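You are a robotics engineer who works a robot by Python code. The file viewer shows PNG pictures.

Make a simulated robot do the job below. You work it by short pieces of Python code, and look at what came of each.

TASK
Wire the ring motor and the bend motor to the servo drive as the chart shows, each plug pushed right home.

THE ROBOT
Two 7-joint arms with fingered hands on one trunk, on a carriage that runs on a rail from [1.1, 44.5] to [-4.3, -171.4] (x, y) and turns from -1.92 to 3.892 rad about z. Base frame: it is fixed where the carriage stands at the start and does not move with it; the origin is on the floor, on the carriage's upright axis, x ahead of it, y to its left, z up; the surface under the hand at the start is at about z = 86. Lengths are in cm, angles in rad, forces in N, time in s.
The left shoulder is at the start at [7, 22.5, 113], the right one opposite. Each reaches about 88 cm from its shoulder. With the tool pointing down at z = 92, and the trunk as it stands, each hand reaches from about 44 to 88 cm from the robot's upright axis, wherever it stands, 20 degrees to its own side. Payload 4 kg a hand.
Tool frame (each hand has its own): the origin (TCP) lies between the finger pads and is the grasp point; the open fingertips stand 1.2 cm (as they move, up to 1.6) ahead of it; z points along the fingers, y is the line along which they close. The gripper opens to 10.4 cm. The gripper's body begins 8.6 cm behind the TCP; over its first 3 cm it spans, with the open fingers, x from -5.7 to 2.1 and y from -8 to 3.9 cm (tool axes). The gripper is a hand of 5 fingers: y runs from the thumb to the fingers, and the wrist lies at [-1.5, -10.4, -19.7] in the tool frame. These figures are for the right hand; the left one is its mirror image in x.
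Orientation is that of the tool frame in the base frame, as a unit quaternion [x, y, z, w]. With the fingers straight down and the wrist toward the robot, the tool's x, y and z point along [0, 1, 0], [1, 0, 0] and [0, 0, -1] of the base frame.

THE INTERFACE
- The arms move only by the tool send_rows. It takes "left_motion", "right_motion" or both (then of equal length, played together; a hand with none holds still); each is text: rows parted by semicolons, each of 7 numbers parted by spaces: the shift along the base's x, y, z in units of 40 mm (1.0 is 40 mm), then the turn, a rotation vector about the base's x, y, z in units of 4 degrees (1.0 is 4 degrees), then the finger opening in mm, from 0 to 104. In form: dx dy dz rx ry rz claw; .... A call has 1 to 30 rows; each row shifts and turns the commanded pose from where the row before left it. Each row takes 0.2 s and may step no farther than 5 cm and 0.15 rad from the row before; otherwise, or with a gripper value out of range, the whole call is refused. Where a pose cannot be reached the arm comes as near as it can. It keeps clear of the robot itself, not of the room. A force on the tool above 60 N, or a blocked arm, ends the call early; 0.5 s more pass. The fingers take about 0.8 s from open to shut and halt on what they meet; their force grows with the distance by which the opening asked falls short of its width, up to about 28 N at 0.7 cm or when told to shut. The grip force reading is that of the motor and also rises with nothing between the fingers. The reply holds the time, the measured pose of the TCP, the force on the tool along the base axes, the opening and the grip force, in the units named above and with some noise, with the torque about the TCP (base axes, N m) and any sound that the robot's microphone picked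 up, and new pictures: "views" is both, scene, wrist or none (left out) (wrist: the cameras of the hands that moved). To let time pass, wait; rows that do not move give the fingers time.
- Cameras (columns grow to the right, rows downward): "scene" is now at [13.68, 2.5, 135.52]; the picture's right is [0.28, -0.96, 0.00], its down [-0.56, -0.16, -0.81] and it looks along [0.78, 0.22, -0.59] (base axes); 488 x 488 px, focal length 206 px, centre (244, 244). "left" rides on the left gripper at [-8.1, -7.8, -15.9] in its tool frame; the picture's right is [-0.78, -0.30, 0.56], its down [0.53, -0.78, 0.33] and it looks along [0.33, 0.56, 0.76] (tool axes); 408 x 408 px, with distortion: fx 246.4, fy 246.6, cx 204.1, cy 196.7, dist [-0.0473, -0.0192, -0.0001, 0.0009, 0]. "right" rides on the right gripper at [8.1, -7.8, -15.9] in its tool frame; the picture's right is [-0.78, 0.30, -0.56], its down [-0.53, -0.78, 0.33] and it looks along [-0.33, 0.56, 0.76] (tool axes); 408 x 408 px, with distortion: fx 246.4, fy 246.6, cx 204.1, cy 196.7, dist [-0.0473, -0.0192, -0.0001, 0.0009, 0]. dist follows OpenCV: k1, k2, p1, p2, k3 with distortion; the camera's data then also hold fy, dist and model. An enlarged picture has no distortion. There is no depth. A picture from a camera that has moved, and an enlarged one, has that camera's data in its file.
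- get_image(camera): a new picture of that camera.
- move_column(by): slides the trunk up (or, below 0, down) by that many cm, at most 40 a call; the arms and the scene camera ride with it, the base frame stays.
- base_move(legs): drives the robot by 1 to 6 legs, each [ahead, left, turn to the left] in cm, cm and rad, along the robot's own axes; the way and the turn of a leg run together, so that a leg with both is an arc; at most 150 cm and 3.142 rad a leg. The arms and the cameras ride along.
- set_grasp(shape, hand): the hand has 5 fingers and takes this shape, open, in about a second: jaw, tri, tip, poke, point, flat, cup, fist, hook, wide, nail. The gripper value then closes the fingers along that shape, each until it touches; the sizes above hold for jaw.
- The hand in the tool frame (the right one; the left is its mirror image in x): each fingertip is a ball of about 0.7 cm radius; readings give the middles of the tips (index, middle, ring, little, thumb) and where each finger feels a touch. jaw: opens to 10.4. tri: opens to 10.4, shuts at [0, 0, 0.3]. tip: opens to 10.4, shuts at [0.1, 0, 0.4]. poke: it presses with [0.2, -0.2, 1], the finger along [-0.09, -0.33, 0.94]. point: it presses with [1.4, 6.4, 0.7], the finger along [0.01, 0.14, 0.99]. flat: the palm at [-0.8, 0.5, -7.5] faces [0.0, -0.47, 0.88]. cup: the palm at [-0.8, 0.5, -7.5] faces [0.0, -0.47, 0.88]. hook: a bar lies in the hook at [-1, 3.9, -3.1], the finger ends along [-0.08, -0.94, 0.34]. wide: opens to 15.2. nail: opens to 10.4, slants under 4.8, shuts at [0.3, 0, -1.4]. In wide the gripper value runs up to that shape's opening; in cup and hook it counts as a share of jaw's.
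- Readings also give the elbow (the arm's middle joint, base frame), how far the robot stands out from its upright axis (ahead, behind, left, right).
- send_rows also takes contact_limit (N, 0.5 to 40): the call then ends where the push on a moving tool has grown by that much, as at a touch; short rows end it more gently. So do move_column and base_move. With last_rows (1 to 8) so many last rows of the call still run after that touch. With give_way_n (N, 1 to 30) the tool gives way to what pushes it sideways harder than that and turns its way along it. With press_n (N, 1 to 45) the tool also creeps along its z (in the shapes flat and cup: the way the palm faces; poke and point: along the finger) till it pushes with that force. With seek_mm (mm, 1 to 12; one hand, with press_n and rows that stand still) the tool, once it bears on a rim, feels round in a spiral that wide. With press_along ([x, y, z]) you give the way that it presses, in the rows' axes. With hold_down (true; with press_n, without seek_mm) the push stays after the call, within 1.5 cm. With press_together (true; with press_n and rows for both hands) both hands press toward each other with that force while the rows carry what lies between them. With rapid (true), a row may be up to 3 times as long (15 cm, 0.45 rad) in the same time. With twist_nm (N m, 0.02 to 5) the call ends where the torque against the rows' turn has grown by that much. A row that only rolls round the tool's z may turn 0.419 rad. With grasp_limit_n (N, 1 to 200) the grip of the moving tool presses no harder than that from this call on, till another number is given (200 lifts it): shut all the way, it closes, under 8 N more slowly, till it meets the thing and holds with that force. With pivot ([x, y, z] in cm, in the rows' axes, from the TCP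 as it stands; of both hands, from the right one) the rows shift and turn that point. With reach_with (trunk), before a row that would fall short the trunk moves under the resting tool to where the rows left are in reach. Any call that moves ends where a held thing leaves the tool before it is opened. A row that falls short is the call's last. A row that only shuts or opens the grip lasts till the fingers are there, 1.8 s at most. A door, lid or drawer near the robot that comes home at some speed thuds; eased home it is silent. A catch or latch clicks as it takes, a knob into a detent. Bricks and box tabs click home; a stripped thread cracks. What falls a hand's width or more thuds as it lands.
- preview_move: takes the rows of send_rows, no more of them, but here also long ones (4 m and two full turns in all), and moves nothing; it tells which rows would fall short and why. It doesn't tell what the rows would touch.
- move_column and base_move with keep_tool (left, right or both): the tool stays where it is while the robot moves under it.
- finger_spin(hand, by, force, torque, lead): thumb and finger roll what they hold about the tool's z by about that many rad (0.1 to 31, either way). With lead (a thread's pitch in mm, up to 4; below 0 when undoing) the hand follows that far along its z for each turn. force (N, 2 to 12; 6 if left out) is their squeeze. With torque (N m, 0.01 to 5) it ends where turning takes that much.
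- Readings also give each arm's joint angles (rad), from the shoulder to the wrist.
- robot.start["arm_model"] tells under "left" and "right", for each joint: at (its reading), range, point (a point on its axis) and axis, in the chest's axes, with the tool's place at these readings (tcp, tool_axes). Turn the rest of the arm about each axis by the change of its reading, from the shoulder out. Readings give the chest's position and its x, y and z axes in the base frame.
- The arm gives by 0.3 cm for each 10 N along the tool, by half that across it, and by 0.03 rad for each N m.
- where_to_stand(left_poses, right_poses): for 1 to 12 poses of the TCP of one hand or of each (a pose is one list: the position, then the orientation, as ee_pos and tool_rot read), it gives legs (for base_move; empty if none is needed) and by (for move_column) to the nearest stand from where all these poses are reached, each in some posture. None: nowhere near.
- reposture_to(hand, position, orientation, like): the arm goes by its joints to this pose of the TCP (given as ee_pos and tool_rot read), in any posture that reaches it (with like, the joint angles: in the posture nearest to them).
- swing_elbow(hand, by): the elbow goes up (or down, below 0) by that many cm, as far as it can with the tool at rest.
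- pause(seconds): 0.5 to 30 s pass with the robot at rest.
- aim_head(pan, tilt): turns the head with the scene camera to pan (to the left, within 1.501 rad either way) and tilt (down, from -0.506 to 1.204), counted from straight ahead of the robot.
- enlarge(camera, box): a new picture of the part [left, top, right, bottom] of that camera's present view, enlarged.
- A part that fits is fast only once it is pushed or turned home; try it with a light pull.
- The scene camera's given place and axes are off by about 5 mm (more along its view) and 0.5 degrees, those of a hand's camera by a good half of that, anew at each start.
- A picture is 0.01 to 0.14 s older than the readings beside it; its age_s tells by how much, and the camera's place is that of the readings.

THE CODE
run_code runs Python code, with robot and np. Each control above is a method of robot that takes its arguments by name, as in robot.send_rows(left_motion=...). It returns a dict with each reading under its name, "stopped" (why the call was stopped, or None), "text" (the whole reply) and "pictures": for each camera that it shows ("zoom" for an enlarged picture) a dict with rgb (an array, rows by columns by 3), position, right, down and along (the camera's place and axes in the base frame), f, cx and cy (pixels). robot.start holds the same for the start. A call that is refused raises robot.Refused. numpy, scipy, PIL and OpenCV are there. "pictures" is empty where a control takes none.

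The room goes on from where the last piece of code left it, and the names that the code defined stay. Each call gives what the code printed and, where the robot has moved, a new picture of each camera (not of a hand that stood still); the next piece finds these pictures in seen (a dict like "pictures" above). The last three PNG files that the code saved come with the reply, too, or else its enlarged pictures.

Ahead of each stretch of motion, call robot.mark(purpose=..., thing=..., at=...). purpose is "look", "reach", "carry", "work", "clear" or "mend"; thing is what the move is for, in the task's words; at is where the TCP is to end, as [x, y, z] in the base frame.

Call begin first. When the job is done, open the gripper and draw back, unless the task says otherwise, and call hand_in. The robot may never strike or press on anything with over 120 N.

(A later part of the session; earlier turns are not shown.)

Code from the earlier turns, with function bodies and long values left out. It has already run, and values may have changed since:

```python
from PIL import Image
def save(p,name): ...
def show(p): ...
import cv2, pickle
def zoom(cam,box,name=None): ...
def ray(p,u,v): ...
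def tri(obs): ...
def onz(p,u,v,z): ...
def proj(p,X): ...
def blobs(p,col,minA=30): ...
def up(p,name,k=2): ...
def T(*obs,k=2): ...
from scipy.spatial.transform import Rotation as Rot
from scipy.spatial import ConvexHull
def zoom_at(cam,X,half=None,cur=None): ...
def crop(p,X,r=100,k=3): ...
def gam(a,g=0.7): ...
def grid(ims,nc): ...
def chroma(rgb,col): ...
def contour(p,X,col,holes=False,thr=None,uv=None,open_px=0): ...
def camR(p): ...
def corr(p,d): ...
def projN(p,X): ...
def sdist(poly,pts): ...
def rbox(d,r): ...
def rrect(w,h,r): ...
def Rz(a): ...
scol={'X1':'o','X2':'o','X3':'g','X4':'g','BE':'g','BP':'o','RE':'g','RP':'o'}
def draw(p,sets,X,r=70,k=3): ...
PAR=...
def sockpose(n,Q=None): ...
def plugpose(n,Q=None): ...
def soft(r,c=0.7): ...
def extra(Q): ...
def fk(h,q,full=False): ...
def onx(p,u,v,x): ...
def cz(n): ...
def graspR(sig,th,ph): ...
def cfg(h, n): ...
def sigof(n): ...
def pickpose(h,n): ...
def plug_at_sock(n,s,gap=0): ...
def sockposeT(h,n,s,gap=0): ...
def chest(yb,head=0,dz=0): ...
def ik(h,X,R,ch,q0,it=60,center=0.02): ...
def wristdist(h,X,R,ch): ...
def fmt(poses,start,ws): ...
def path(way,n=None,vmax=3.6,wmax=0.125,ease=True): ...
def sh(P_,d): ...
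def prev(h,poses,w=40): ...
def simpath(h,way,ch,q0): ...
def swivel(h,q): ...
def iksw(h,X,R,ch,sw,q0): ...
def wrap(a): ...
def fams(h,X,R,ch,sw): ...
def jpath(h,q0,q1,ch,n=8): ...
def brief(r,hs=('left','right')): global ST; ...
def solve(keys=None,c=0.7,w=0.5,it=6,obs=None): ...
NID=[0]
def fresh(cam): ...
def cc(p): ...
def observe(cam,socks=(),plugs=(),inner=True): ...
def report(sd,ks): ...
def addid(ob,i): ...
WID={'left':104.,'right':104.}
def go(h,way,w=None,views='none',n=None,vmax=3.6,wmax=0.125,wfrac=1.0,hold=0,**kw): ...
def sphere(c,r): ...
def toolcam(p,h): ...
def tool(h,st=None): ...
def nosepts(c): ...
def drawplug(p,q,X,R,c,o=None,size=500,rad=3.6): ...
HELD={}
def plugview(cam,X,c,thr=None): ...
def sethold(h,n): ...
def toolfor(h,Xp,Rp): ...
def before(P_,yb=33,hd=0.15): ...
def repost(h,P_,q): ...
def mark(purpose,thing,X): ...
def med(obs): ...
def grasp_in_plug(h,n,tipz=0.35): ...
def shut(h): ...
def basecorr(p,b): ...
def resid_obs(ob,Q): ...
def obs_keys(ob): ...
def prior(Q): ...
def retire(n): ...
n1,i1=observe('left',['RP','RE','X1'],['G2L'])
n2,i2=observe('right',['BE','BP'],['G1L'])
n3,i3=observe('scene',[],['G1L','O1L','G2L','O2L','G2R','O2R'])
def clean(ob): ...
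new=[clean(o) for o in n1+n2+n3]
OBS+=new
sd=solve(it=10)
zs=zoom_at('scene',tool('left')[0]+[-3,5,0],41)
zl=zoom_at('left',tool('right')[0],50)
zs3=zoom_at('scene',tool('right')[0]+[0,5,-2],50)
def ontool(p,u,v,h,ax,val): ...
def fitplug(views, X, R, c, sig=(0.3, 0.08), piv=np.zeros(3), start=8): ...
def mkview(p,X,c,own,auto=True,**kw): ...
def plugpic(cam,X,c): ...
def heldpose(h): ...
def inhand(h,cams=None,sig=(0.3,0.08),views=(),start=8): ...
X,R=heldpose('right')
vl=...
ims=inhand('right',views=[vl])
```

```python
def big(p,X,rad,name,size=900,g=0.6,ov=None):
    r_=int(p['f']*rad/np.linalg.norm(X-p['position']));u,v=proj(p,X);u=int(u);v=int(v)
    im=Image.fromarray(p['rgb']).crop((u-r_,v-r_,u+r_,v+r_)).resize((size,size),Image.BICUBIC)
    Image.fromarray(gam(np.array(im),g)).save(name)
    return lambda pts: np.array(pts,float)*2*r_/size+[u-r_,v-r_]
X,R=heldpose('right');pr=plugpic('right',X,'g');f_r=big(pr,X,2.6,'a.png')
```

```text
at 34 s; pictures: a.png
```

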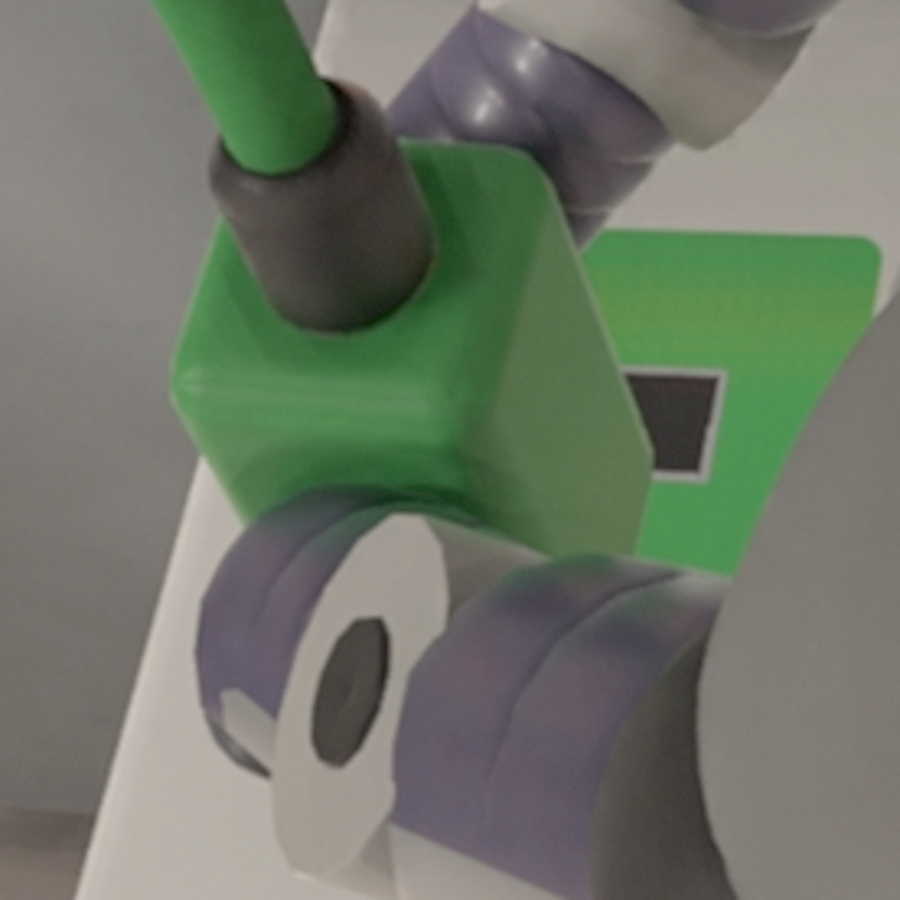

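```python
vr=mkview(pr,X,'g',True,auto=False,body=f_r([(405,139),(450,141),(500,146),(530,155),(548,180),(575,245),(600,310),(625,375),(650,445),(652,470),(644,515),(637,550),(218,222),(195,295),(175,360),(171,388),(185,425),(215,478),(242,520)]))
ims=inhand('right',cams=[],views=[vr]);print(HELD['right'])
ims+=inhand('right',cams=[],views=[vr,vl]);print(HELD['right'])
Image.fromarray(grid(ims,3)).save('a.png')
HAND=np.array([[0,1.3,.4,.72],[0.5,2.2,-1.2,.8],[1,3.0,-3.6,.8],[1.5,3,-8,1.1],[-.7,2.3,-3.6,.8],[-.9,-.1,-3.4,.75],[-.5,3,-8.1,1.1],[-2.7,1.6,-4,.8],[-2.7,2.6,-8.2,1.1],[-4.7,.8,-4.5,.8],[-4,-1.2,-5.2,.75],[-4.8,1.8,-8.3,1.1],[0,-1.5,.3,.75],[0,-2.6,-1.6,1.0],[8.4,-8.3,-16.4,2.8]])
def handpts(h,P_):
    H=HAND.copy()
    if h=='left': H[:,0]*=-1
    return P_[0]+H[:,:3]@P_[1].T,H[:,3]
def clear(h,P_,s):
    c,r_=handpts(h,P_);Xs,Rs=sockpose(s)
    print(' low',np.round(c[:,2]-r_-86,1).tolist(),'\n face',np.round(-(c-Xs)@Rs[:,0]-r_,1).tolist(),'\n xy',np.round(c[:,:2]).tolist())
skR=toolfor('right',*plug_at_sock('G1R','X3'));clear('right',skR,'X3')
prev('right',[toolfor('right',*plug_at_sock('G1R','X3',2.2)),skR],0)
```

```text
in hand: shift [-0.28 -0.22  0.1 ] turn deg [0.71 5.53 2.  ] sd [0.1  0.07 0.06] [1.46 0.64 1.2 ] inl 1.00 slack [0. 0.]
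('G1R', array([-0.15, -0.25,  0.63]), array([[-0.76,  0.03, -0.64],
       [-0.04,  0.99,  0.09],
       [ 0.64,  0.1 , -0.76]]))
 in hand: shift [ 0.18  0.11 -0.08] turn deg [-0.63 -1.   -0.87] sd [0.08 0.05 0.03] [0.95 0.55 0.48] inl 0.84 slack [ 0.   -0.   -0.09  0.32]
('G1R', array([-0.23, -0.16,  0.8 ]), array([[-0.78,  0.02, -0.63],
       [-0.06,  0.99,  0.11],
       [ 0.63,  0.12, -0.77]]))
 low [2.8, 2.0, 1.5, 1.7, 2.2, 4.6, 1.8, 3.0, 2.2, 3.9, 6.0, 3.1, 5.6, 6.6, 12.1] 
 face [1.5, 2.9, 4.8, 7.6, 3.4, 3.1, 6.2, 2.1, 4.5, 0.8, 1.7, 2.9, 1.4, 2.2, 15.9] 
 xy [[74.0, 27.0], [73.0, 28.0], [71.0, 30.0], [68.0, 33.0], [73.0, 31.0], [73.0, 30.0], [70.0, 34.0], [74.0, 32.0], [71.0, 36.0], [75.0, 34.0], [74.0, 34.0], [73.0, 37.0], [75.0, 27.0], [73.0, 28.0], [58.0, 34.0]]
right every row is in reach
right fingertips at the last pose, as now bent (base frame): [[74.5, 26.9, 89.5], [71.5, 32.2, 91.8], [72.4, 33.8, 92.1], [73.0, 34.9, 92.2], [74.7, 26.7, 92.3]]
at 34 s; pictures: scene, a.png
```

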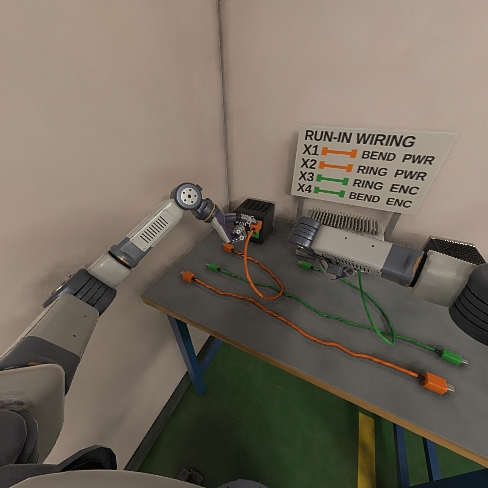

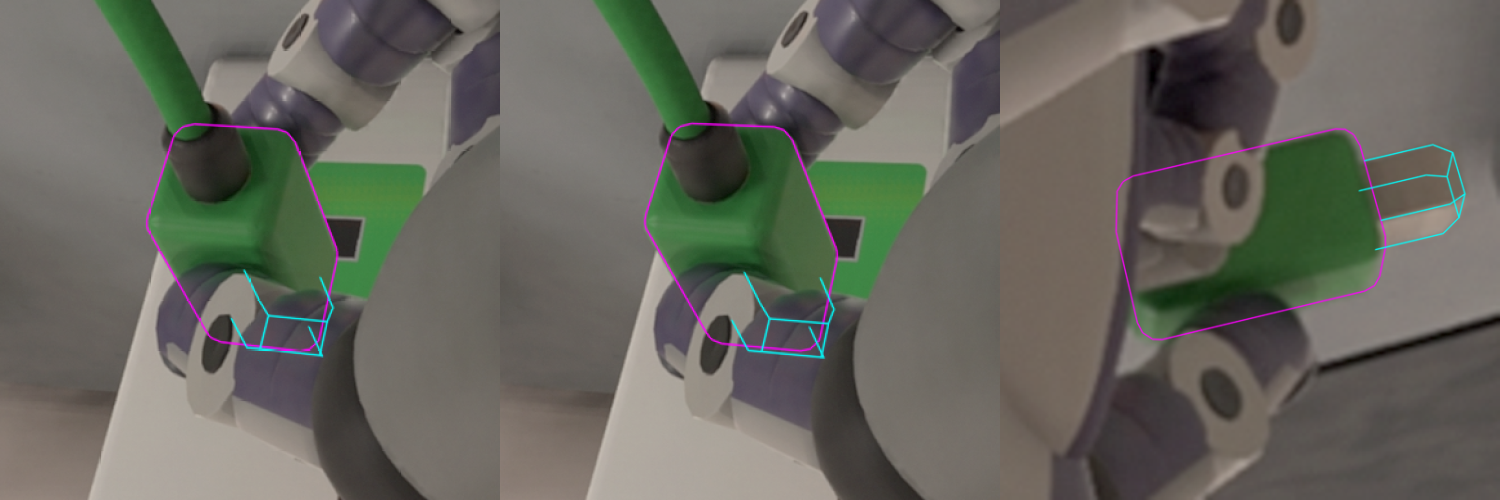

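```python
HELD['right']=('G1R',np.array([-0.21,-0.19,0.76]),HELD['right'][2])
pre=toolfor('right',*plug_at_sock('G1R','X3',2.2))
mark('carry','right plug of the far green cable to X3',pre[0])
r=go('right',[sh(pre,[-1.6,-0.6,1.5]),pre],n=8,hold=1)
X,R=heldpose('right');Xs,Rs=sockpose('X3')
pr=plugpic('right',X+R[:,0]*1.5,'g');f_r=big(pr,X+R[:,0]*1.5,3.6,'a.png')
pl=plugpic('left',X+R[:,0]*2,'g');f_l=big(pl,X+R[:,0]*2,4,'b.png')
def overlay(p,h,s,size=700,rad=4,q=None):
    X,R=heldpose(h);Xs,Rs=sockpose(s);c=HELD[h][0][0].lower();q=q or cc(p);C=X+R[:,0]*1.5
    r_=int(p['f']*rad/np.linalg.norm(C-p['position']));u,v=proj(p,C);u=int(u);v=int(v);k=size/2/r_
    im=np.ascontiguousarray(gam(np.array(Image.fromarray(p['rgb']).crop((u-r_,v-r_,u+r_,v+r_)).resize((size,size),Image.BICUBIC)),0.6))
    f=lambda M:(projN(q,M)-[u-r_,v-r_])*k
    for M,colr in[(X+rbox(PAR['d'+c],.28)@R.T,(255,0,255)),(Xs+rrect(*PAR['sq'],.15)@Rs.T,(255,255,0)),(Xs+rrect(*PAR['h'+c],.05)@Rs.T,(255,255,0)),(X+nosepts(c)@R.T,(0,255,255))]:
        a=f(M);a=a[ConvexHull(a).vertices];cv2.polylines(im,[(a*16).astype(np.int32)],True,colr,1,cv2.LINE_AA,4)
    return im
Image.fromarray(grid([overlay(pr,'right','X3'),overlay(pl,'left' if 0 else 'right','X3')],2)).save('c.png')
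```

```text
t 36.2 stopped: None | robot [0.69, 30.62, 0.143] chest [0.85, 30.68, 112.96] out [72.9, 50.0, 51.6, 223.1]
  right pos [72.17, 27.03, 90.78] F [-0.2, -0.2, -0.2] T [-0.01, -0.03, -0.02] w 1.21 grip 13.0 q [1.452, -0.007, -1.686, 0.873, 0.798, -1.707, -1.175] elbow [44.35, 16.51, 108.57]
    tips [0.13, 1.25, 0.41] [-0.08, -1.63, 0.22]
  * left_touch [[0.0, 1.32, 0.24], None, None, None, [-0.03, -1.11, 0.36]]
  * right_touch [[0.14, 0.81, 0.35], None, None, None, [0.0, -0.93, 0.29]]
  * right joints allow a turn about the tool's z of [3.142, -0.349]
  rows 9 err [ 0.02 -0.16  0.02] [-0.003, -0.001, -0.001]
at 36 s; pictures: scene, right, a.png, b.png, c.png
```

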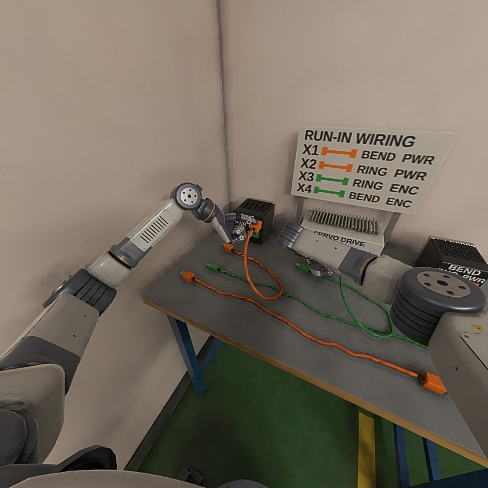

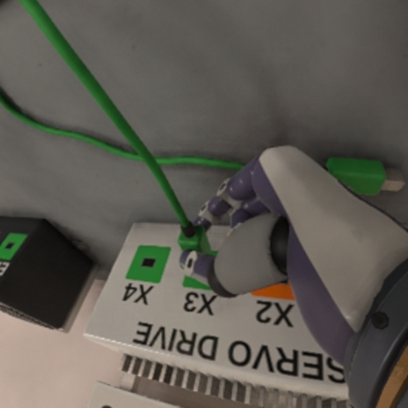

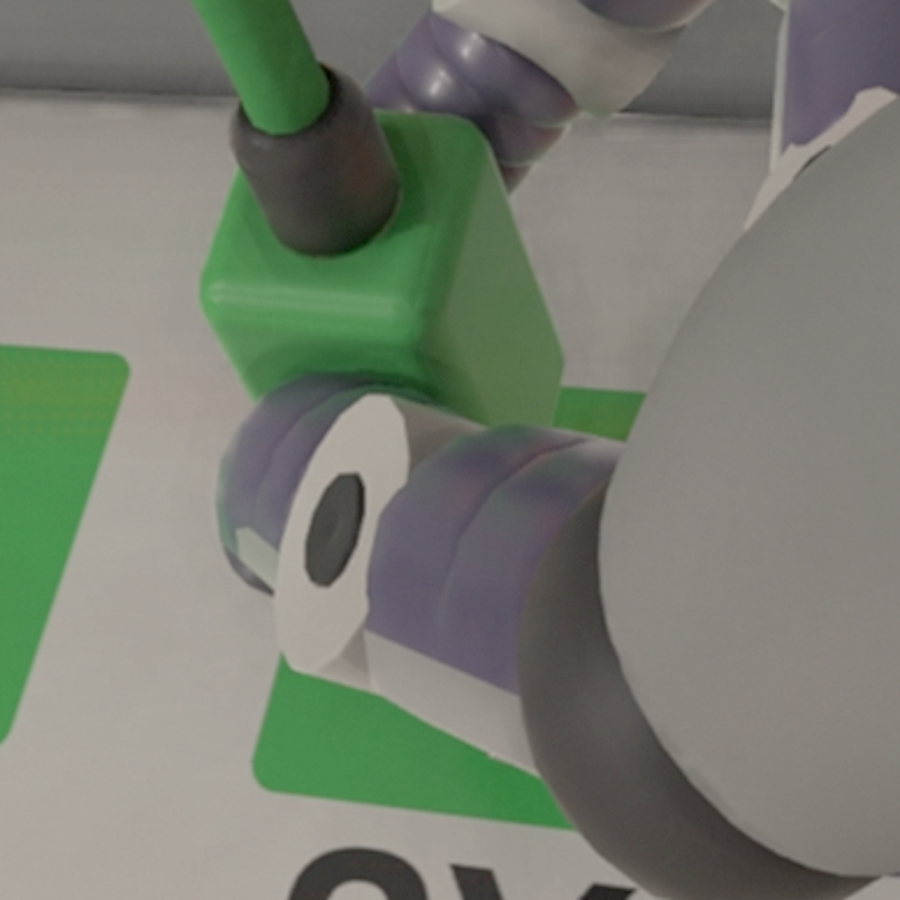

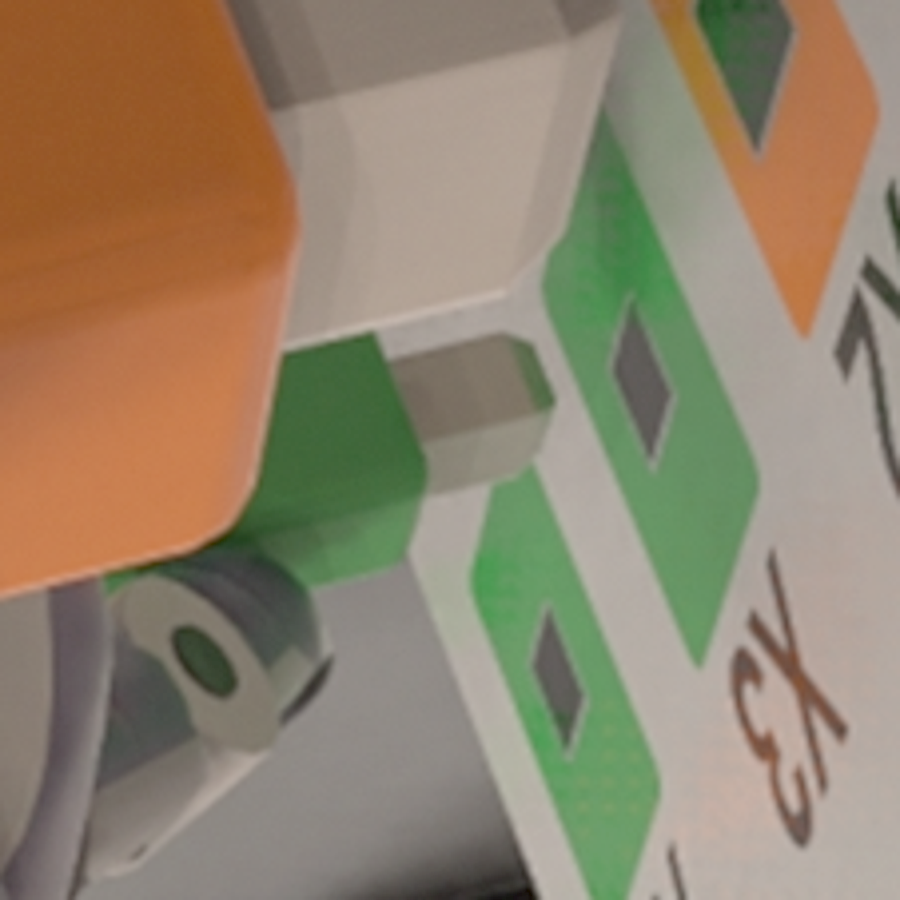

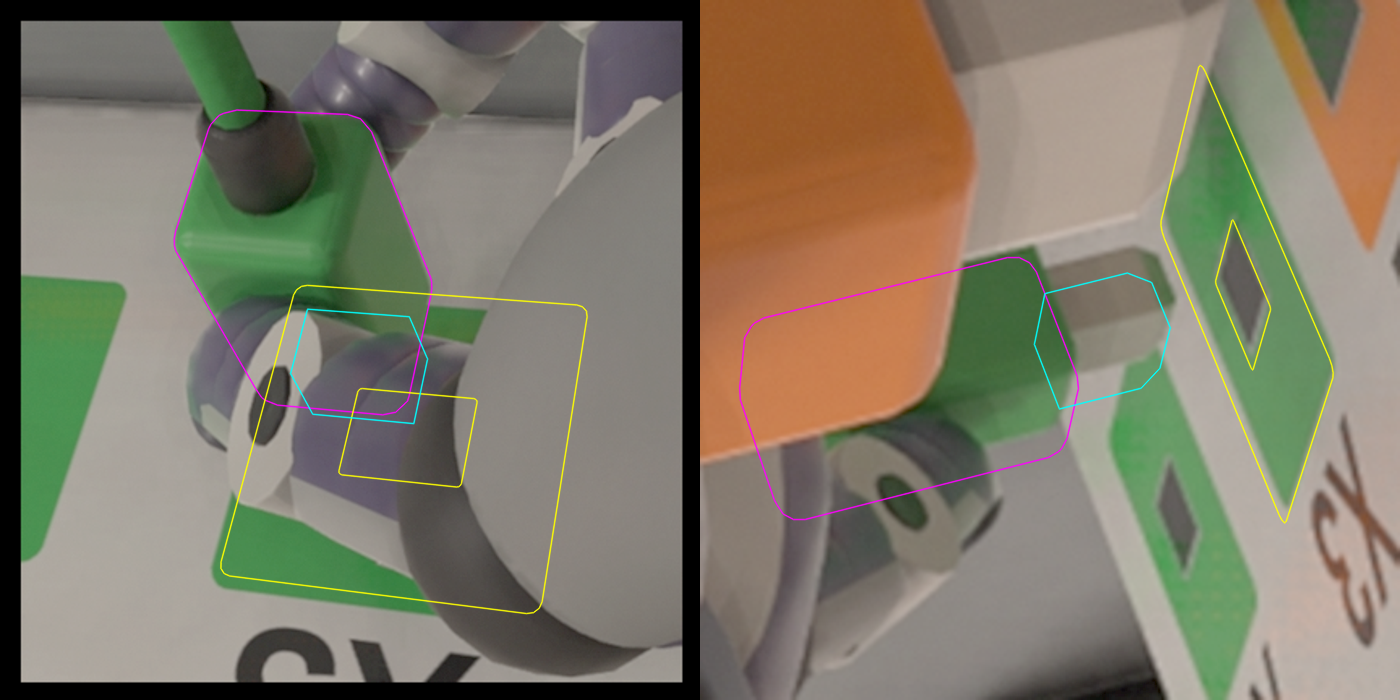

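```python
def sockobs(cam,n,seed=(0,0,-1.2),hole=True):
    X,Rs=sockpose(n);p0=fresh(cam);dist=np.linalg.norm(X-p0['position']);half=int(max(41 if cam=='scene' else 34,p0['f']*3.6/dist))
    p=zoom_at(cam,X,half);o,hh=contour(p,X,scol[n],True,uv=proj(cc(p),X+Rs@np.array(seed)))
    _,_,_,_,(o,hh)=clean(('sock',n,cam,p,(o,hh)))
    out=[(p,'sq',n,o,False)]
    if hole and hh is not None: out.append((p,'hole',n,hh,False))
    return out
def bodyobs(cam,h):
    X,R=heldpose(h);c=HELD[h][0][0].lower();p=plugpic(cam,X,c);o=contour(p,X,c,uv=proj(cc(p),X))
    return [(p,'body',None,clean(('plug',0,cam,p,o))[4],False)]
DG={'o':np.array([3.4,2.41,2.41]),'g':np.array([3.39,1.8,1.8])}
def align(h,s,obs,sig=(0.12,0.035),csig=(0.15,0.003),show=True,name='c.png'):
    n,t,Rg=HELD[h];c=n[0].lower();Xt,Rt=tool(h);cams=sorted(set(o[0]['cam'] for o in obs)|{h});ci={k:6+6*i for i,k in enumerate(cams)}
    own=cc(dict(fresh(h),cam=h));Rc=camR(own);piv=np.array([-.45,0,0]);N=6+6*len(cams)
    def inh(x):
        R2=Rg@Rot.from_rotvec(x[3:6]).as_matrix();return t+Rg@(x[:3]+piv)-R2@piv,R2
    def wpose(x):
        t2,R2=inh(x);X=Xt+Rt@t2;R=Rt@R2;d=x[ci[h]:ci[h]+6];dR=Rc@Rot.from_rotvec(d[3:]).as_matrix()@Rc.T
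        return own['position']+Rc@d[:3]+dR@(X-own['position']),dR@R
    def qv(x,p): return corr(cc(p),x[ci[p['cam']]:ci[p['cam']]+6])
    def model(kind,nm,sure,X,R):
        if kind in('sq','hole'):
            Xs,Rs=sockpose(nm);return Xs+(rrect(*PAR['sq'],.15) if kind=='sq' else rrect(*PAR['h'+scol[nm]],.05))@Rs.T
        if kind=='body': return X+(rbox(DG[c],.3) if sure else rbox(PAR['d'+c],PAR['r'][0]))@R.T
        return X+nosepts(c)@R.T
    def res(x):
        X,R=wpose(x);r=[];su=[]
        for p,kind,nm,pts,sure in obs:
            M=model(kind,nm,sure,X,R);sc=max(1,p['f']/np.linalg.norm(M[0]-p['position'])/30)
            a=sdist(projN(qv(x,p),M),np.array(pts,float))/sc;r.append(a);su.append(np.full(len(a),sure))
        return np.concatenate(r),np.concatenate(su)
    sg=np.r_[np.broadcast_to(sig[0],3),np.broadcast_to(sig[1],3),np.tile(np.r_[[csig[0]]*3,[csig[1]]*3],len(cams))];Pm=np.diag(1/sg**2);x=np.zeros(N)
    for cth in(8,5,3,2,1.2,0.8,0.7,0.7,0.7):
        r0,su=res(x);J=np.array([(res(x+1e-4*e)[0]-r0)/1e-4 for e in np.eye(N)]).T
        W=np.where(su,1.5,0.3/(1+(r0/cth)**2)**2);H=J.T@(J*W[:,None])+Pm;x=x-np.linalg.solve(H,J.T@(W*r0)+Pm@x)
    X,R=wpose(x);Xs,Rs=sockpose(s);Rp=plug_at_sock(n,s)[1]
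    tipf=lambda x:(lambda X,R:Rs.T@(X+R[:,0]*2.89-Xs))(*wpose(x))
    Jt=np.array([(tipf(x+1e-4*e)-tipf(x))/1e-4 for e in np.eye(N)]).T
    print(' nose tip in socket frame',tipf(x),'+-',np.sqrt(np.diag(Jt@np.linalg.inv(H)@Jt.T)),'turn(deg, socket axes)',np.rad2deg(Rs.T@Rot.from_matrix(R@Rp.T).as_rotvec()))
    print(' in-hand change',x[:3],np.rad2deg(x[3:6]),{k:np.round(x[i:i+6],3).tolist() for k,i in ci.items()})
    HELD[h]=(n,)+inh(x);Xa=Xt+Rt@HELD[h][1];Ra=Rt@HELD[h][2];OFF[h]=(Xa-X,Ra@R.T)
    print(' hand offset (apparent - true)',OFF[h][0])
    if show:
        ims=[];done=[]
        for p,kind,nm,pts,sure in obs:
            if any(p is d for d in done): continue
            done.append(p);q=qv(x,p);k=600/p['rgb'].shape[0]
            im=np.ascontiguousarray(gam(cv2.resize(p['rgb'],(600,600),interpolation=cv2.INTER_CUBIC),0.6))
            for kd,nm2,colr in[('body',0,(255,0,255)),('nose',0,(0,255,255))]+[(kd,a,(255,255,0)) for a in {s,nm or s} for kd in('sq','hole')]:
                a=projN(q,model(kd,nm2,True,X,R))*k;a=a[ConvexHull(a).vertices];cv2.polylines(im,[(a*16).astype(np.int32)],True,colr,1,cv2.LINE_AA,4)
            for o in obs:
                if o[0] is p:
                    for a in np.array(o[3])*k: cv2.circle(im,(int(a[0]),int(a[1])),2,(255,255,255),-1)
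            ims.append(im)
        Image.fromarray(grid(ims,3)).save(name)
    return X,R
OFF={'left':(np.zeros(3),np.eye(3)),'right':(np.zeros(3),np.eye(3))}
def target(h,s,gap,d=(0,0,0),rv=(0,0,0)):
    X,R=plug_at_sock(HELD[h][0],s,gap);Rs=sockpose(s)[1];R2=Rot.from_rotvec(Rs@np.array(rv,float)).as_matrix()@R;X=X+R[:,0]*2.3-R2[:,0]*2.3
    return toolfor(h,X+OFF[h][0]+Rs@np.array(d,float),OFF[h][1]@R2)
obs=sockobs('right','X4')
obs+=[(pr,'body',None,f_r([(380,112),(420,113),(455,116),(478,127),(495,160),(520,235),(545,305),(562,352),(562,375),(555,415),(238,172),(218,228),(202,280),(203,305),(225,350),(250,397)]),True),
      (pr,'sq','X3',f_r([(570,387),(635,392),(280,660),(265,715),(252,762),(275,791),(400,808),(560,827)]),True),
      (pl,'nose',None,f_l([(395,356),(445,344),(497,333),(528,343),(541,373),(554,404),(545,435),(530,467),(485,483),(435,495)]),True),
      (pl,'body',None,f_l([(378,343),(400,400),(424,460),(420,510),(408,556),(380,571),(320,585)]),True),
      (pl,'hole','X3',f_l([(632,296),(621,333),(610,370),(631,420),(653,470),(664,433),(675,396),(654,346)]),True),
      (pl,'sq','X3',f_l([(545,295),(620,475),(698,665),(730,570),(759,482),(690,318),(630,175)]),True)]
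align('right','X3',obs)
print(tool('right')[0],target('right','X3',2.2)[0])
```

```text
nose tip in socket frame [-0.96 -0.09 -0.08] +- [0.02 0.04 0.03] turn(deg, socket axes) [-0.74 -1.11 -0.52]
 in-hand change [ 0.14  0.06 -0.04] [-0.6   0.53 -1.07] {'left': [0.104, 0.04, -0.005, -0.002, -0.002, 0.001], 'right': [0.098, -0.144, -0.072, 0.001, 0.001, -0.001]}
 hand offset (apparent - true) [ 0.12 -0.14  0.1 ]
[72.17 27.14 90.86] [72.13 27.2  91.01]
at 36 s; pictures: c.png
```

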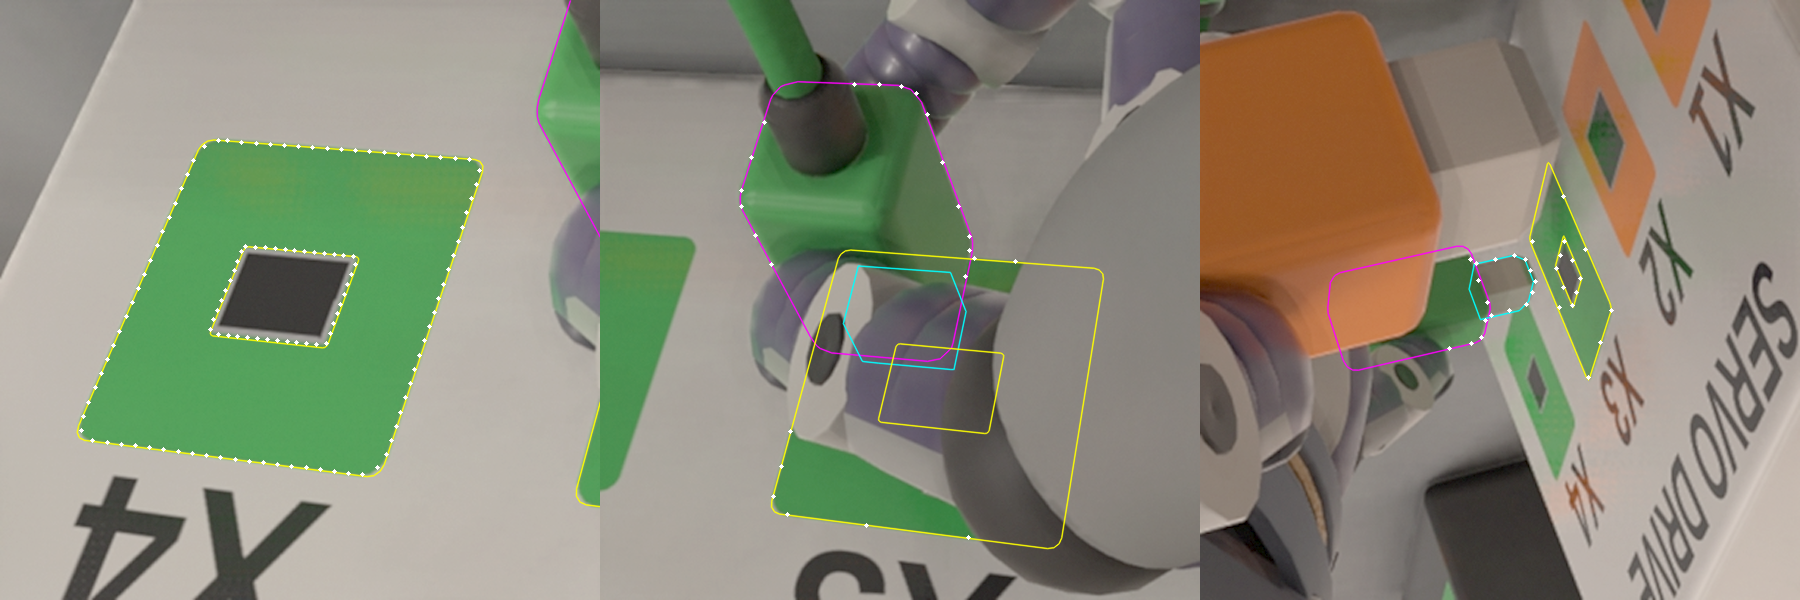

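```python
def gapnow(h,s):
    X,R=heldpose(h);Xs,Rs=sockpose(s);a=Rs.T@(X-OFF[h][0]+R[:,0]*2.89-Xs);print('  nose tip (in, left, up)',a);return a
mark('work','push the green plug into X3',target('right','X3',0)[0])
r=go('right',[target('right','X3',1.7),target('right','X3',0.5)],n=7,contact_limit=5,hold=2)
gapnow('right','X3')
X,R=heldpose('right')
pl=plugpic('left',X+R[:,0]*2,'g');f_l=big(pl,X+R[:,0]*2,4,'b.png')
pr=plugpic('right',X+R[:,0]*1.5,'g');f_r=big(pr,X+R[:,0]*1.5,3.6,'a.png')
```

```text
t 38.3 stopped: stopped in row 8 (right hand): the force on the tool changed by as much as was asked; the commanded pose now lies on the row's line, as far along as the tool got | robot [0.69, 30.62, 0.143] chest [0.82, 30.69, 112.96] out [74.3, 50.0, 51.7, 223.1]
  right pos [73.58, 27.45, 90.9] F [-1.0, 0.1, 0.9] T [0.03, -0.04, 0.01] w 1.11 grip 21.3 q [1.454, -0.042, -1.67, 0.77, 0.806, -1.658, -1.241] elbow [43.57, 17.45, 108.85]
    tips [0.15, 1.16, 0.45] [0.1, -1.52, 0.32]
  * left_touch [[-0.02, 1.37, 0.24], None, None, None, [0.04, -1.14, 0.31]]
  * right_touch [[0.23, 0.84, 0.44], None, None, None, [0.17, -1.0, 0.36]]
  * right joints allow a turn about the tool's z of [2.967, -0.175]
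  * stopped in row 8 (right hand) the force on the tool changed by as much as was asked; the commanded pose now lies on the row's line, as far along as the tool got
  rows 9 err [-0.28  0.21 -0.08] [0.003, -0.002, -0.0]
  nose tip (in, left, up) [ 0.41  0.2  -0.07]
at 38 s; pictures: scene, right, b.png, a.png
```

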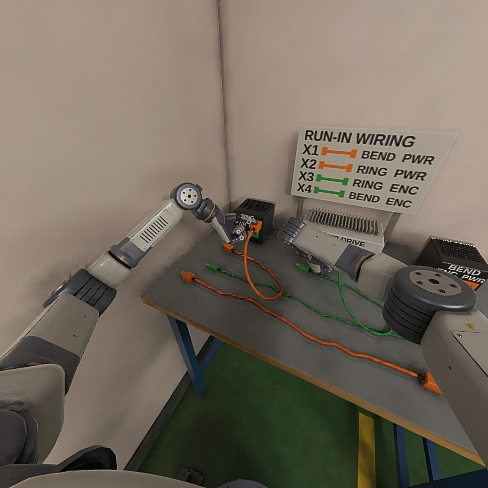

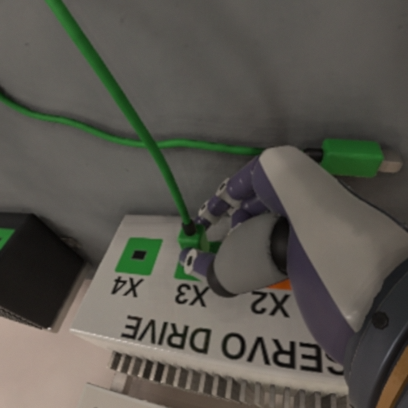

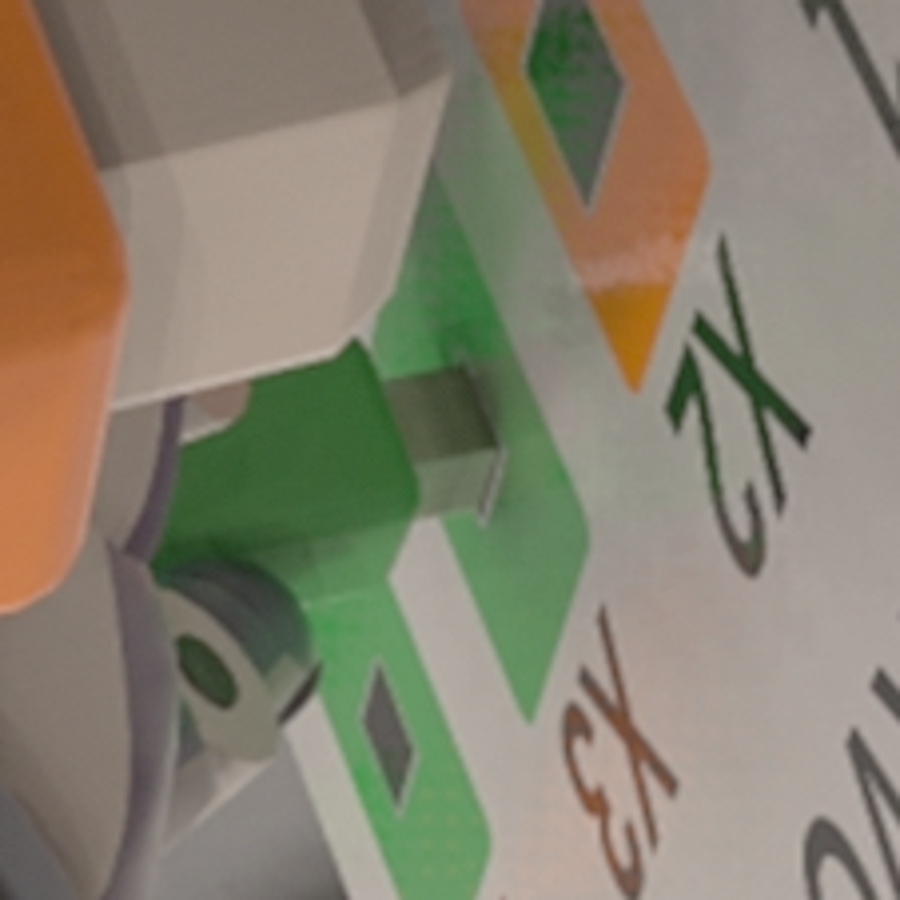

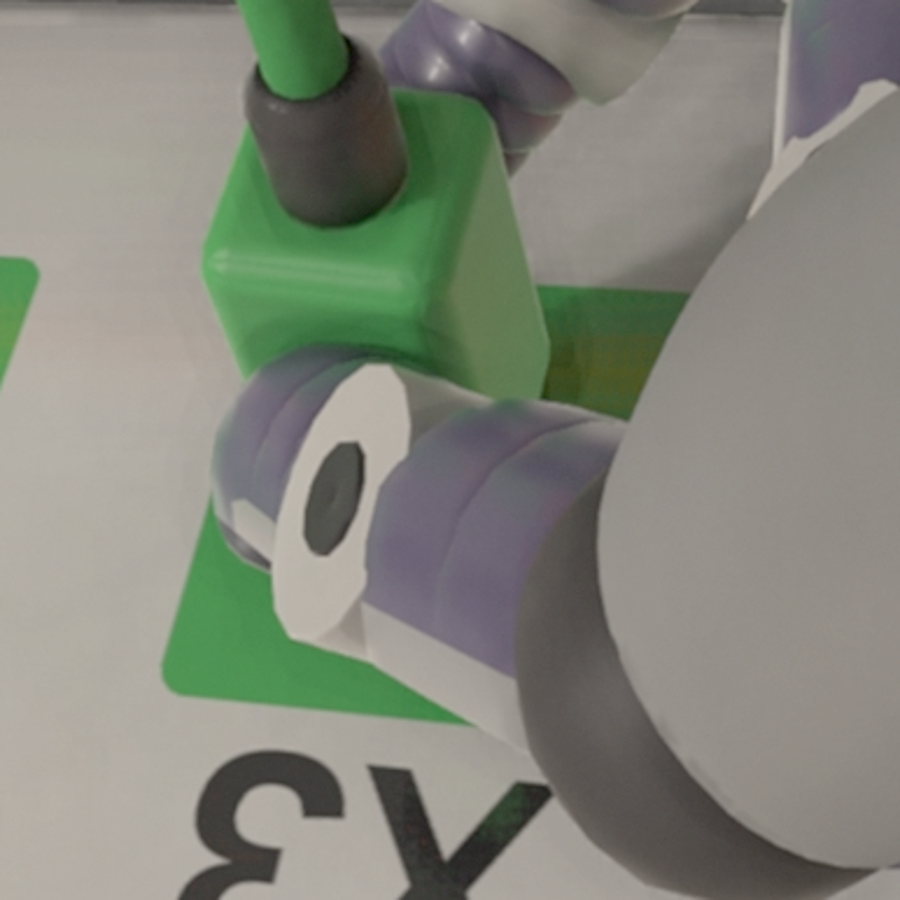

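```python
obs=sockobs('right','X4')
obs+=[(pr,'body',None,f_r([(398,89),(440,91),(472,97),(490,112),(503,160),(520,230),(537,295),(549,345),(548,370),(544,395),(245,132),(225,190),(205,245),(204,275),(222,325),(243,375)]),True),
      (pr,'sq','X3',f_r([(550,286),(680,292),(210,503),(185,590),(162,665),(185,695),(320,709),(460,722)]),True),
      (pl,'nose',None,f_l([(395,378),(450,367),(425,518),(470,511)]),True),
      (pl,'body',None,f_l([(365,350),(390,415),(416,485),(405,540),(388,578),(360,590),(310,602)]),True),
      (pl,'sq','X3',f_l([(445,530),(528,722),(560,630),(590,537),(520,365),(450,195)]),True)]
align('right','X3',obs,sig=(0.15,0.08))
t=tool('right');g=target('right','X3',0.8);print(g[0]-t[0],np.rad2deg(Rot.from_matrix(g[1]@t[1].T).as_rotvec()))
```

```text
nose tip in socket frame [0.3  0.05 0.08] +- [0.02 0.04 0.05] turn(deg, socket axes) [ 1.11 -1.7  -3.64]
 in-hand change [-0.14  0.03 -0.01] [ 0.86  3.65 -1.57] {'left': [-0.038, 0.053, -0.016, -0.002, 0.0, 0.001], 'right': [0.138, -0.041, -0.126, 0.001, 0.002, -0.0]}
 hand offset (apparent - true) [ 0.08 -0.21 -0.  ]
[ 0.05 -0.28  0.01] [-1.07  1.73  3.63]
at 38 s; pictures: c.png
```

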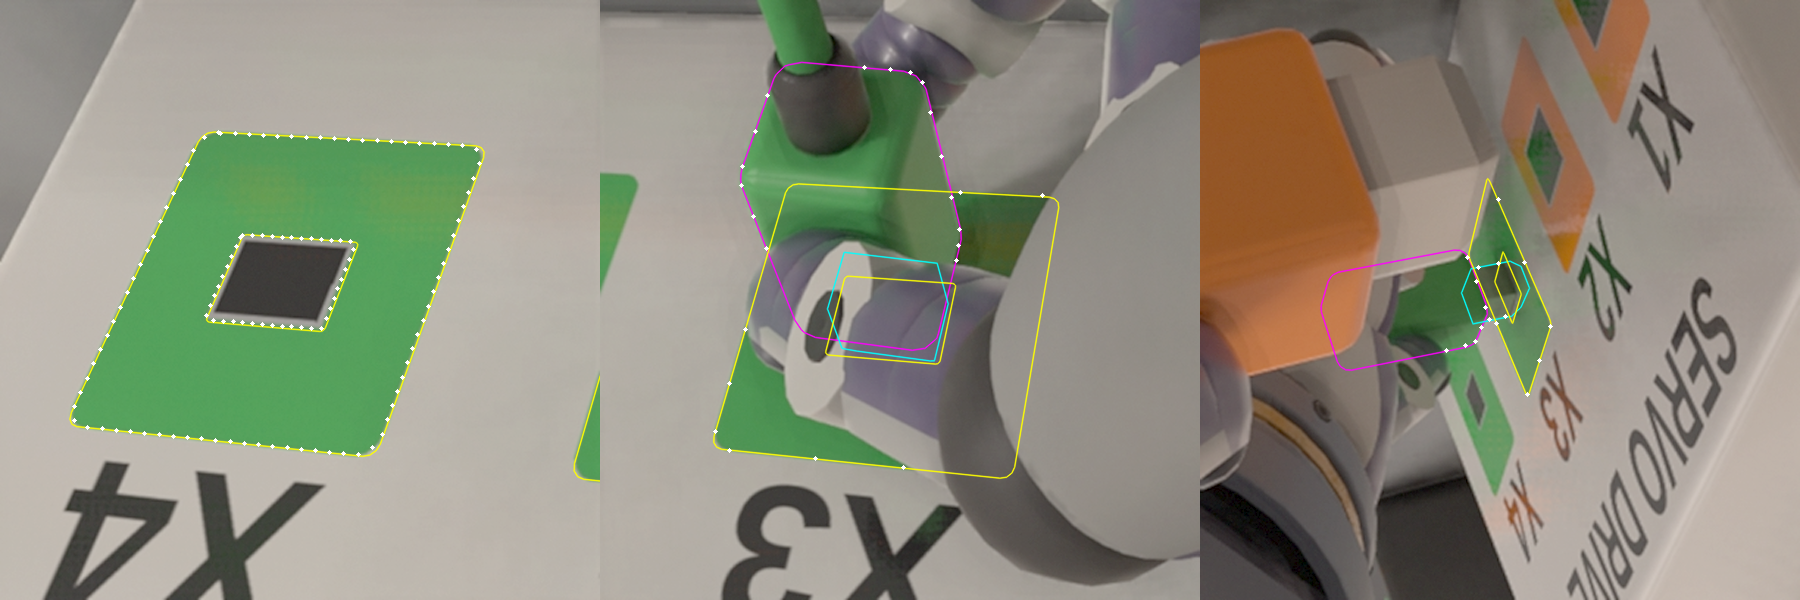

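```python
def rel(h,steps,w=None,**kw):
    w=WID[h] if w is None else w;Rs=Rz(-0.025)
    ws=w if hasattr(w,'__len__') else [w]*len(steps)
    rows='; '.join('%.4f %.4f %.4f 0 0 0 %.1f'%(*(Rs@np.array(s,float)/4),a) for s,a in zip(steps,ws));WID[h]=ws[-1]
    r=robot.send_rows(**{h+'_motion':rows},views='none',**kw);brief(r,[h]);return r
r=rel('right',[(0.05,-0.15,0),(0.15,-0.08,0)]+[(0.2,0,0)]*6+[(0,0,0)]*2,contact_limit=18)
gapnow('right','X3')
X,R=heldpose('right')
pl=plugpic('left',X+R[:,0]*2,'g');f_l=big(pl,X+R[:,0]*2,4,'b.png')
pr=plugpic('right',X+R[:,0]*1.5,'g');f_r=big(pr,X+R[:,0]*1.5,3.6,'a.png')
```

```text
t 40.5 stopped: None | robot [0.69, 30.62, 0.143] chest [0.52, 30.66, 112.88] out [75.0, 50.0, 51.7, 223.1]
  right pos [74.09, 27.39, 90.91] F [-16.7, 0.4, 0.7] T [-0.1, 0.02, -0.07] w 1.12 grip 27.8 q [1.45, -0.075, -1.667, 0.686, 0.805, -1.628, -1.279] elbow [43.71, 18.62, 108.68]
    tips [0.15, 1.16, 0.45] [0.22, -1.45, 0.19]
  * left_mean force [-0.22, -0.07, -0.77]
  * left_touch [[0.0, 1.34, 0.29], None, None, None, [0.02, -1.09, 0.33]]
  * right_mean force [-17.22, 1.36, 1.3]
  * right_touch [[0.18, 0.97, 0.47], None, None, None, [0.23, -0.9, 0.27]]
  * right joints allow a turn about the tool's z of [2.967, -0.175]
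  nose tip (in, left, up) [ 0.79 -0.04  0.21]
at 41 s; pictures: scene, right, b.png, a.png
```

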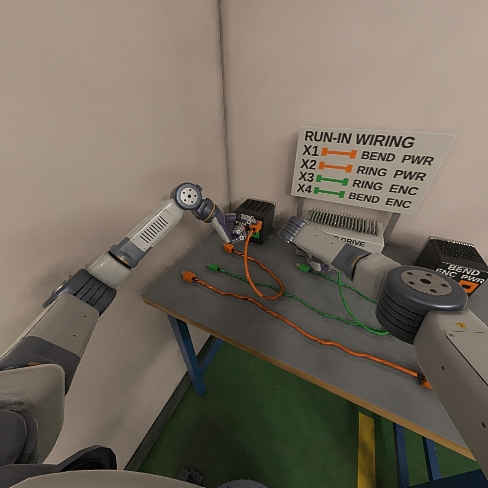

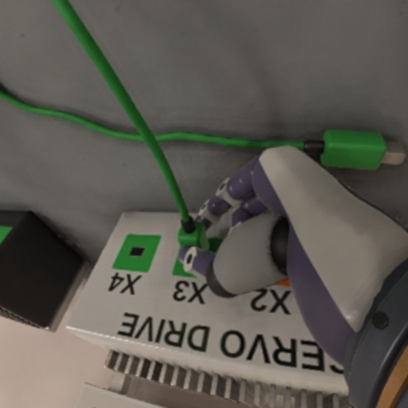

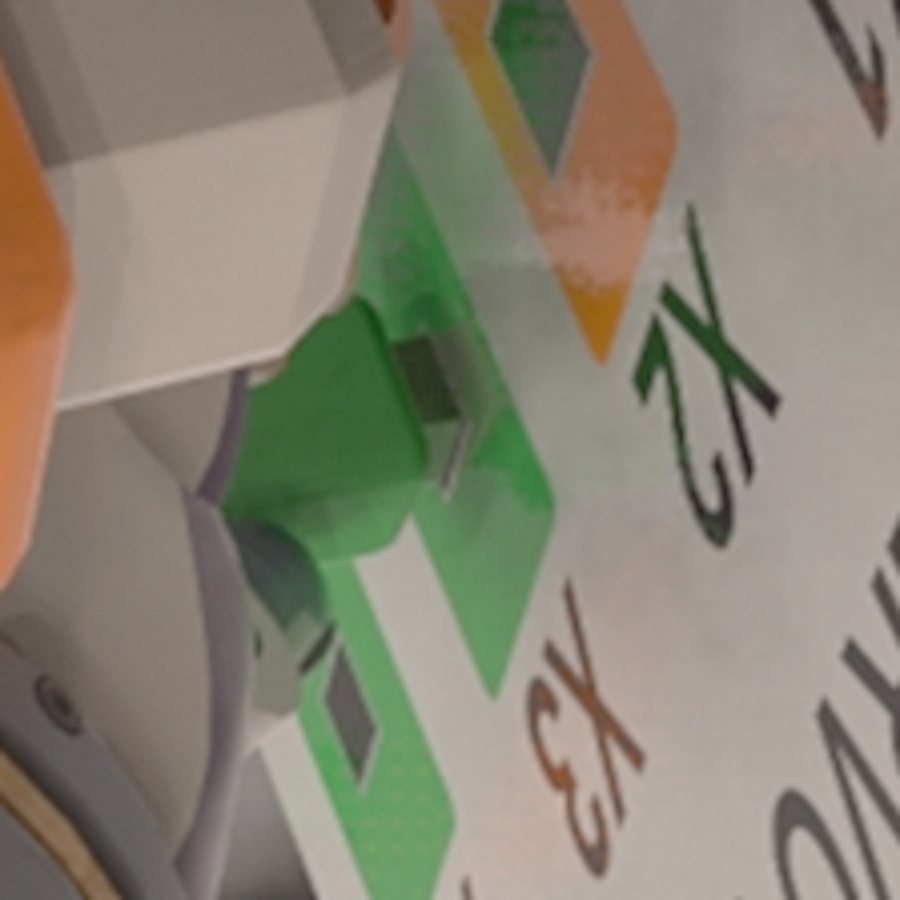

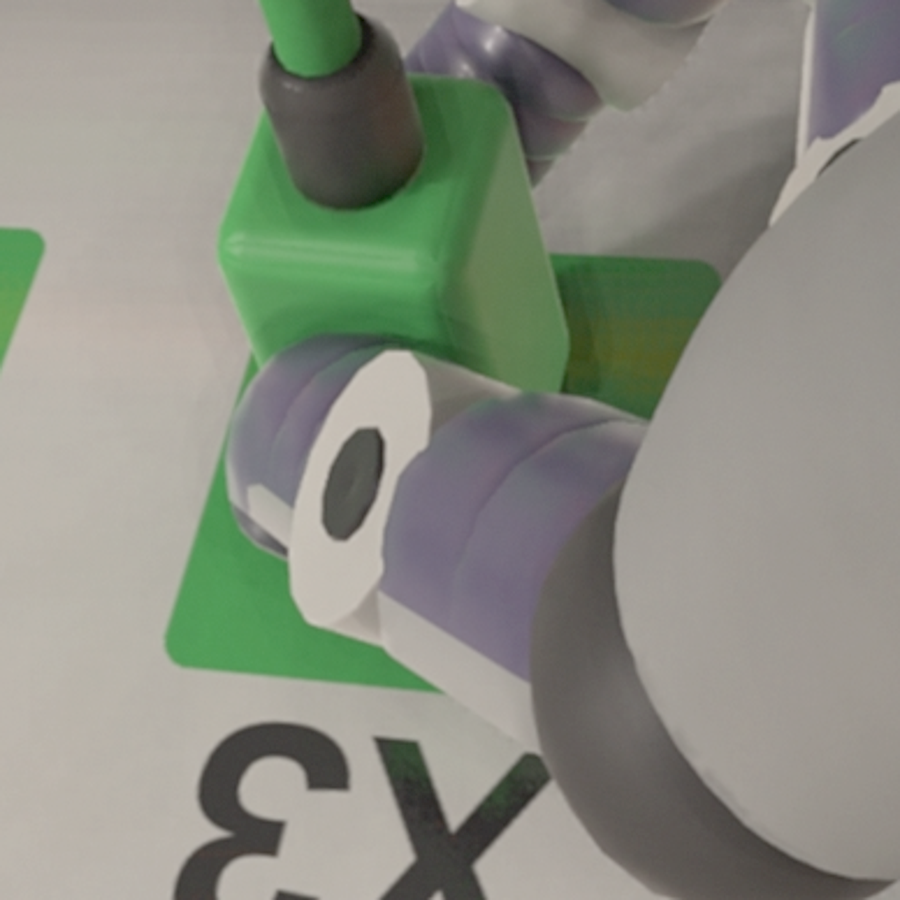

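```python
obs=sockobs('right','X4')
obs+=[(pr,'body',None,f_r([(415,74),(455,77),(490,83),(507,100),(520,150),(537,220),(555,285),(567,330),(566,360),(561,388),(262,118),(240,175),(221,230),(220,262),(238,312),(257,360)]),True),
      (pr,'sq','X3',f_r([(560,254),(690,260),(716,270),(248,368),(215,475),(190,555),(165,635),(188,667),(320,680),(430,690)]),True),
      (pl,'body',None,f_l([(368,305),(395,370),(424,445),(417,505),(397,545),(375,552),(330,560),(345,305)]),True),
      (pl,'sq','X3',f_l([(420,530),(492,698),(524,605),(553,510),(480,332),(410,160)]),True)]
align('right','X3',obs,sig=(0.15,0.08))
```

```text
nose tip in socket frame [0.72 0.01 0.14] +- [0.03 0.04 0.06] turn(deg, socket axes) [ 2.57 -3.43 -3.5 ]
 in-hand change [-0.17  0.06 -0.03] [ 1.57 -0.3  -1.97] {'left': [-0.015, 0.023, -0.113, -0.002, -0.001, 0.001], 'right': [0.224, -0.056, 0.011, 0.001, 0.003, -0.0]}
 hand offset (apparent - true) [-0.03 -0.26  0.12]
at 41 s; pictures: c.png
```

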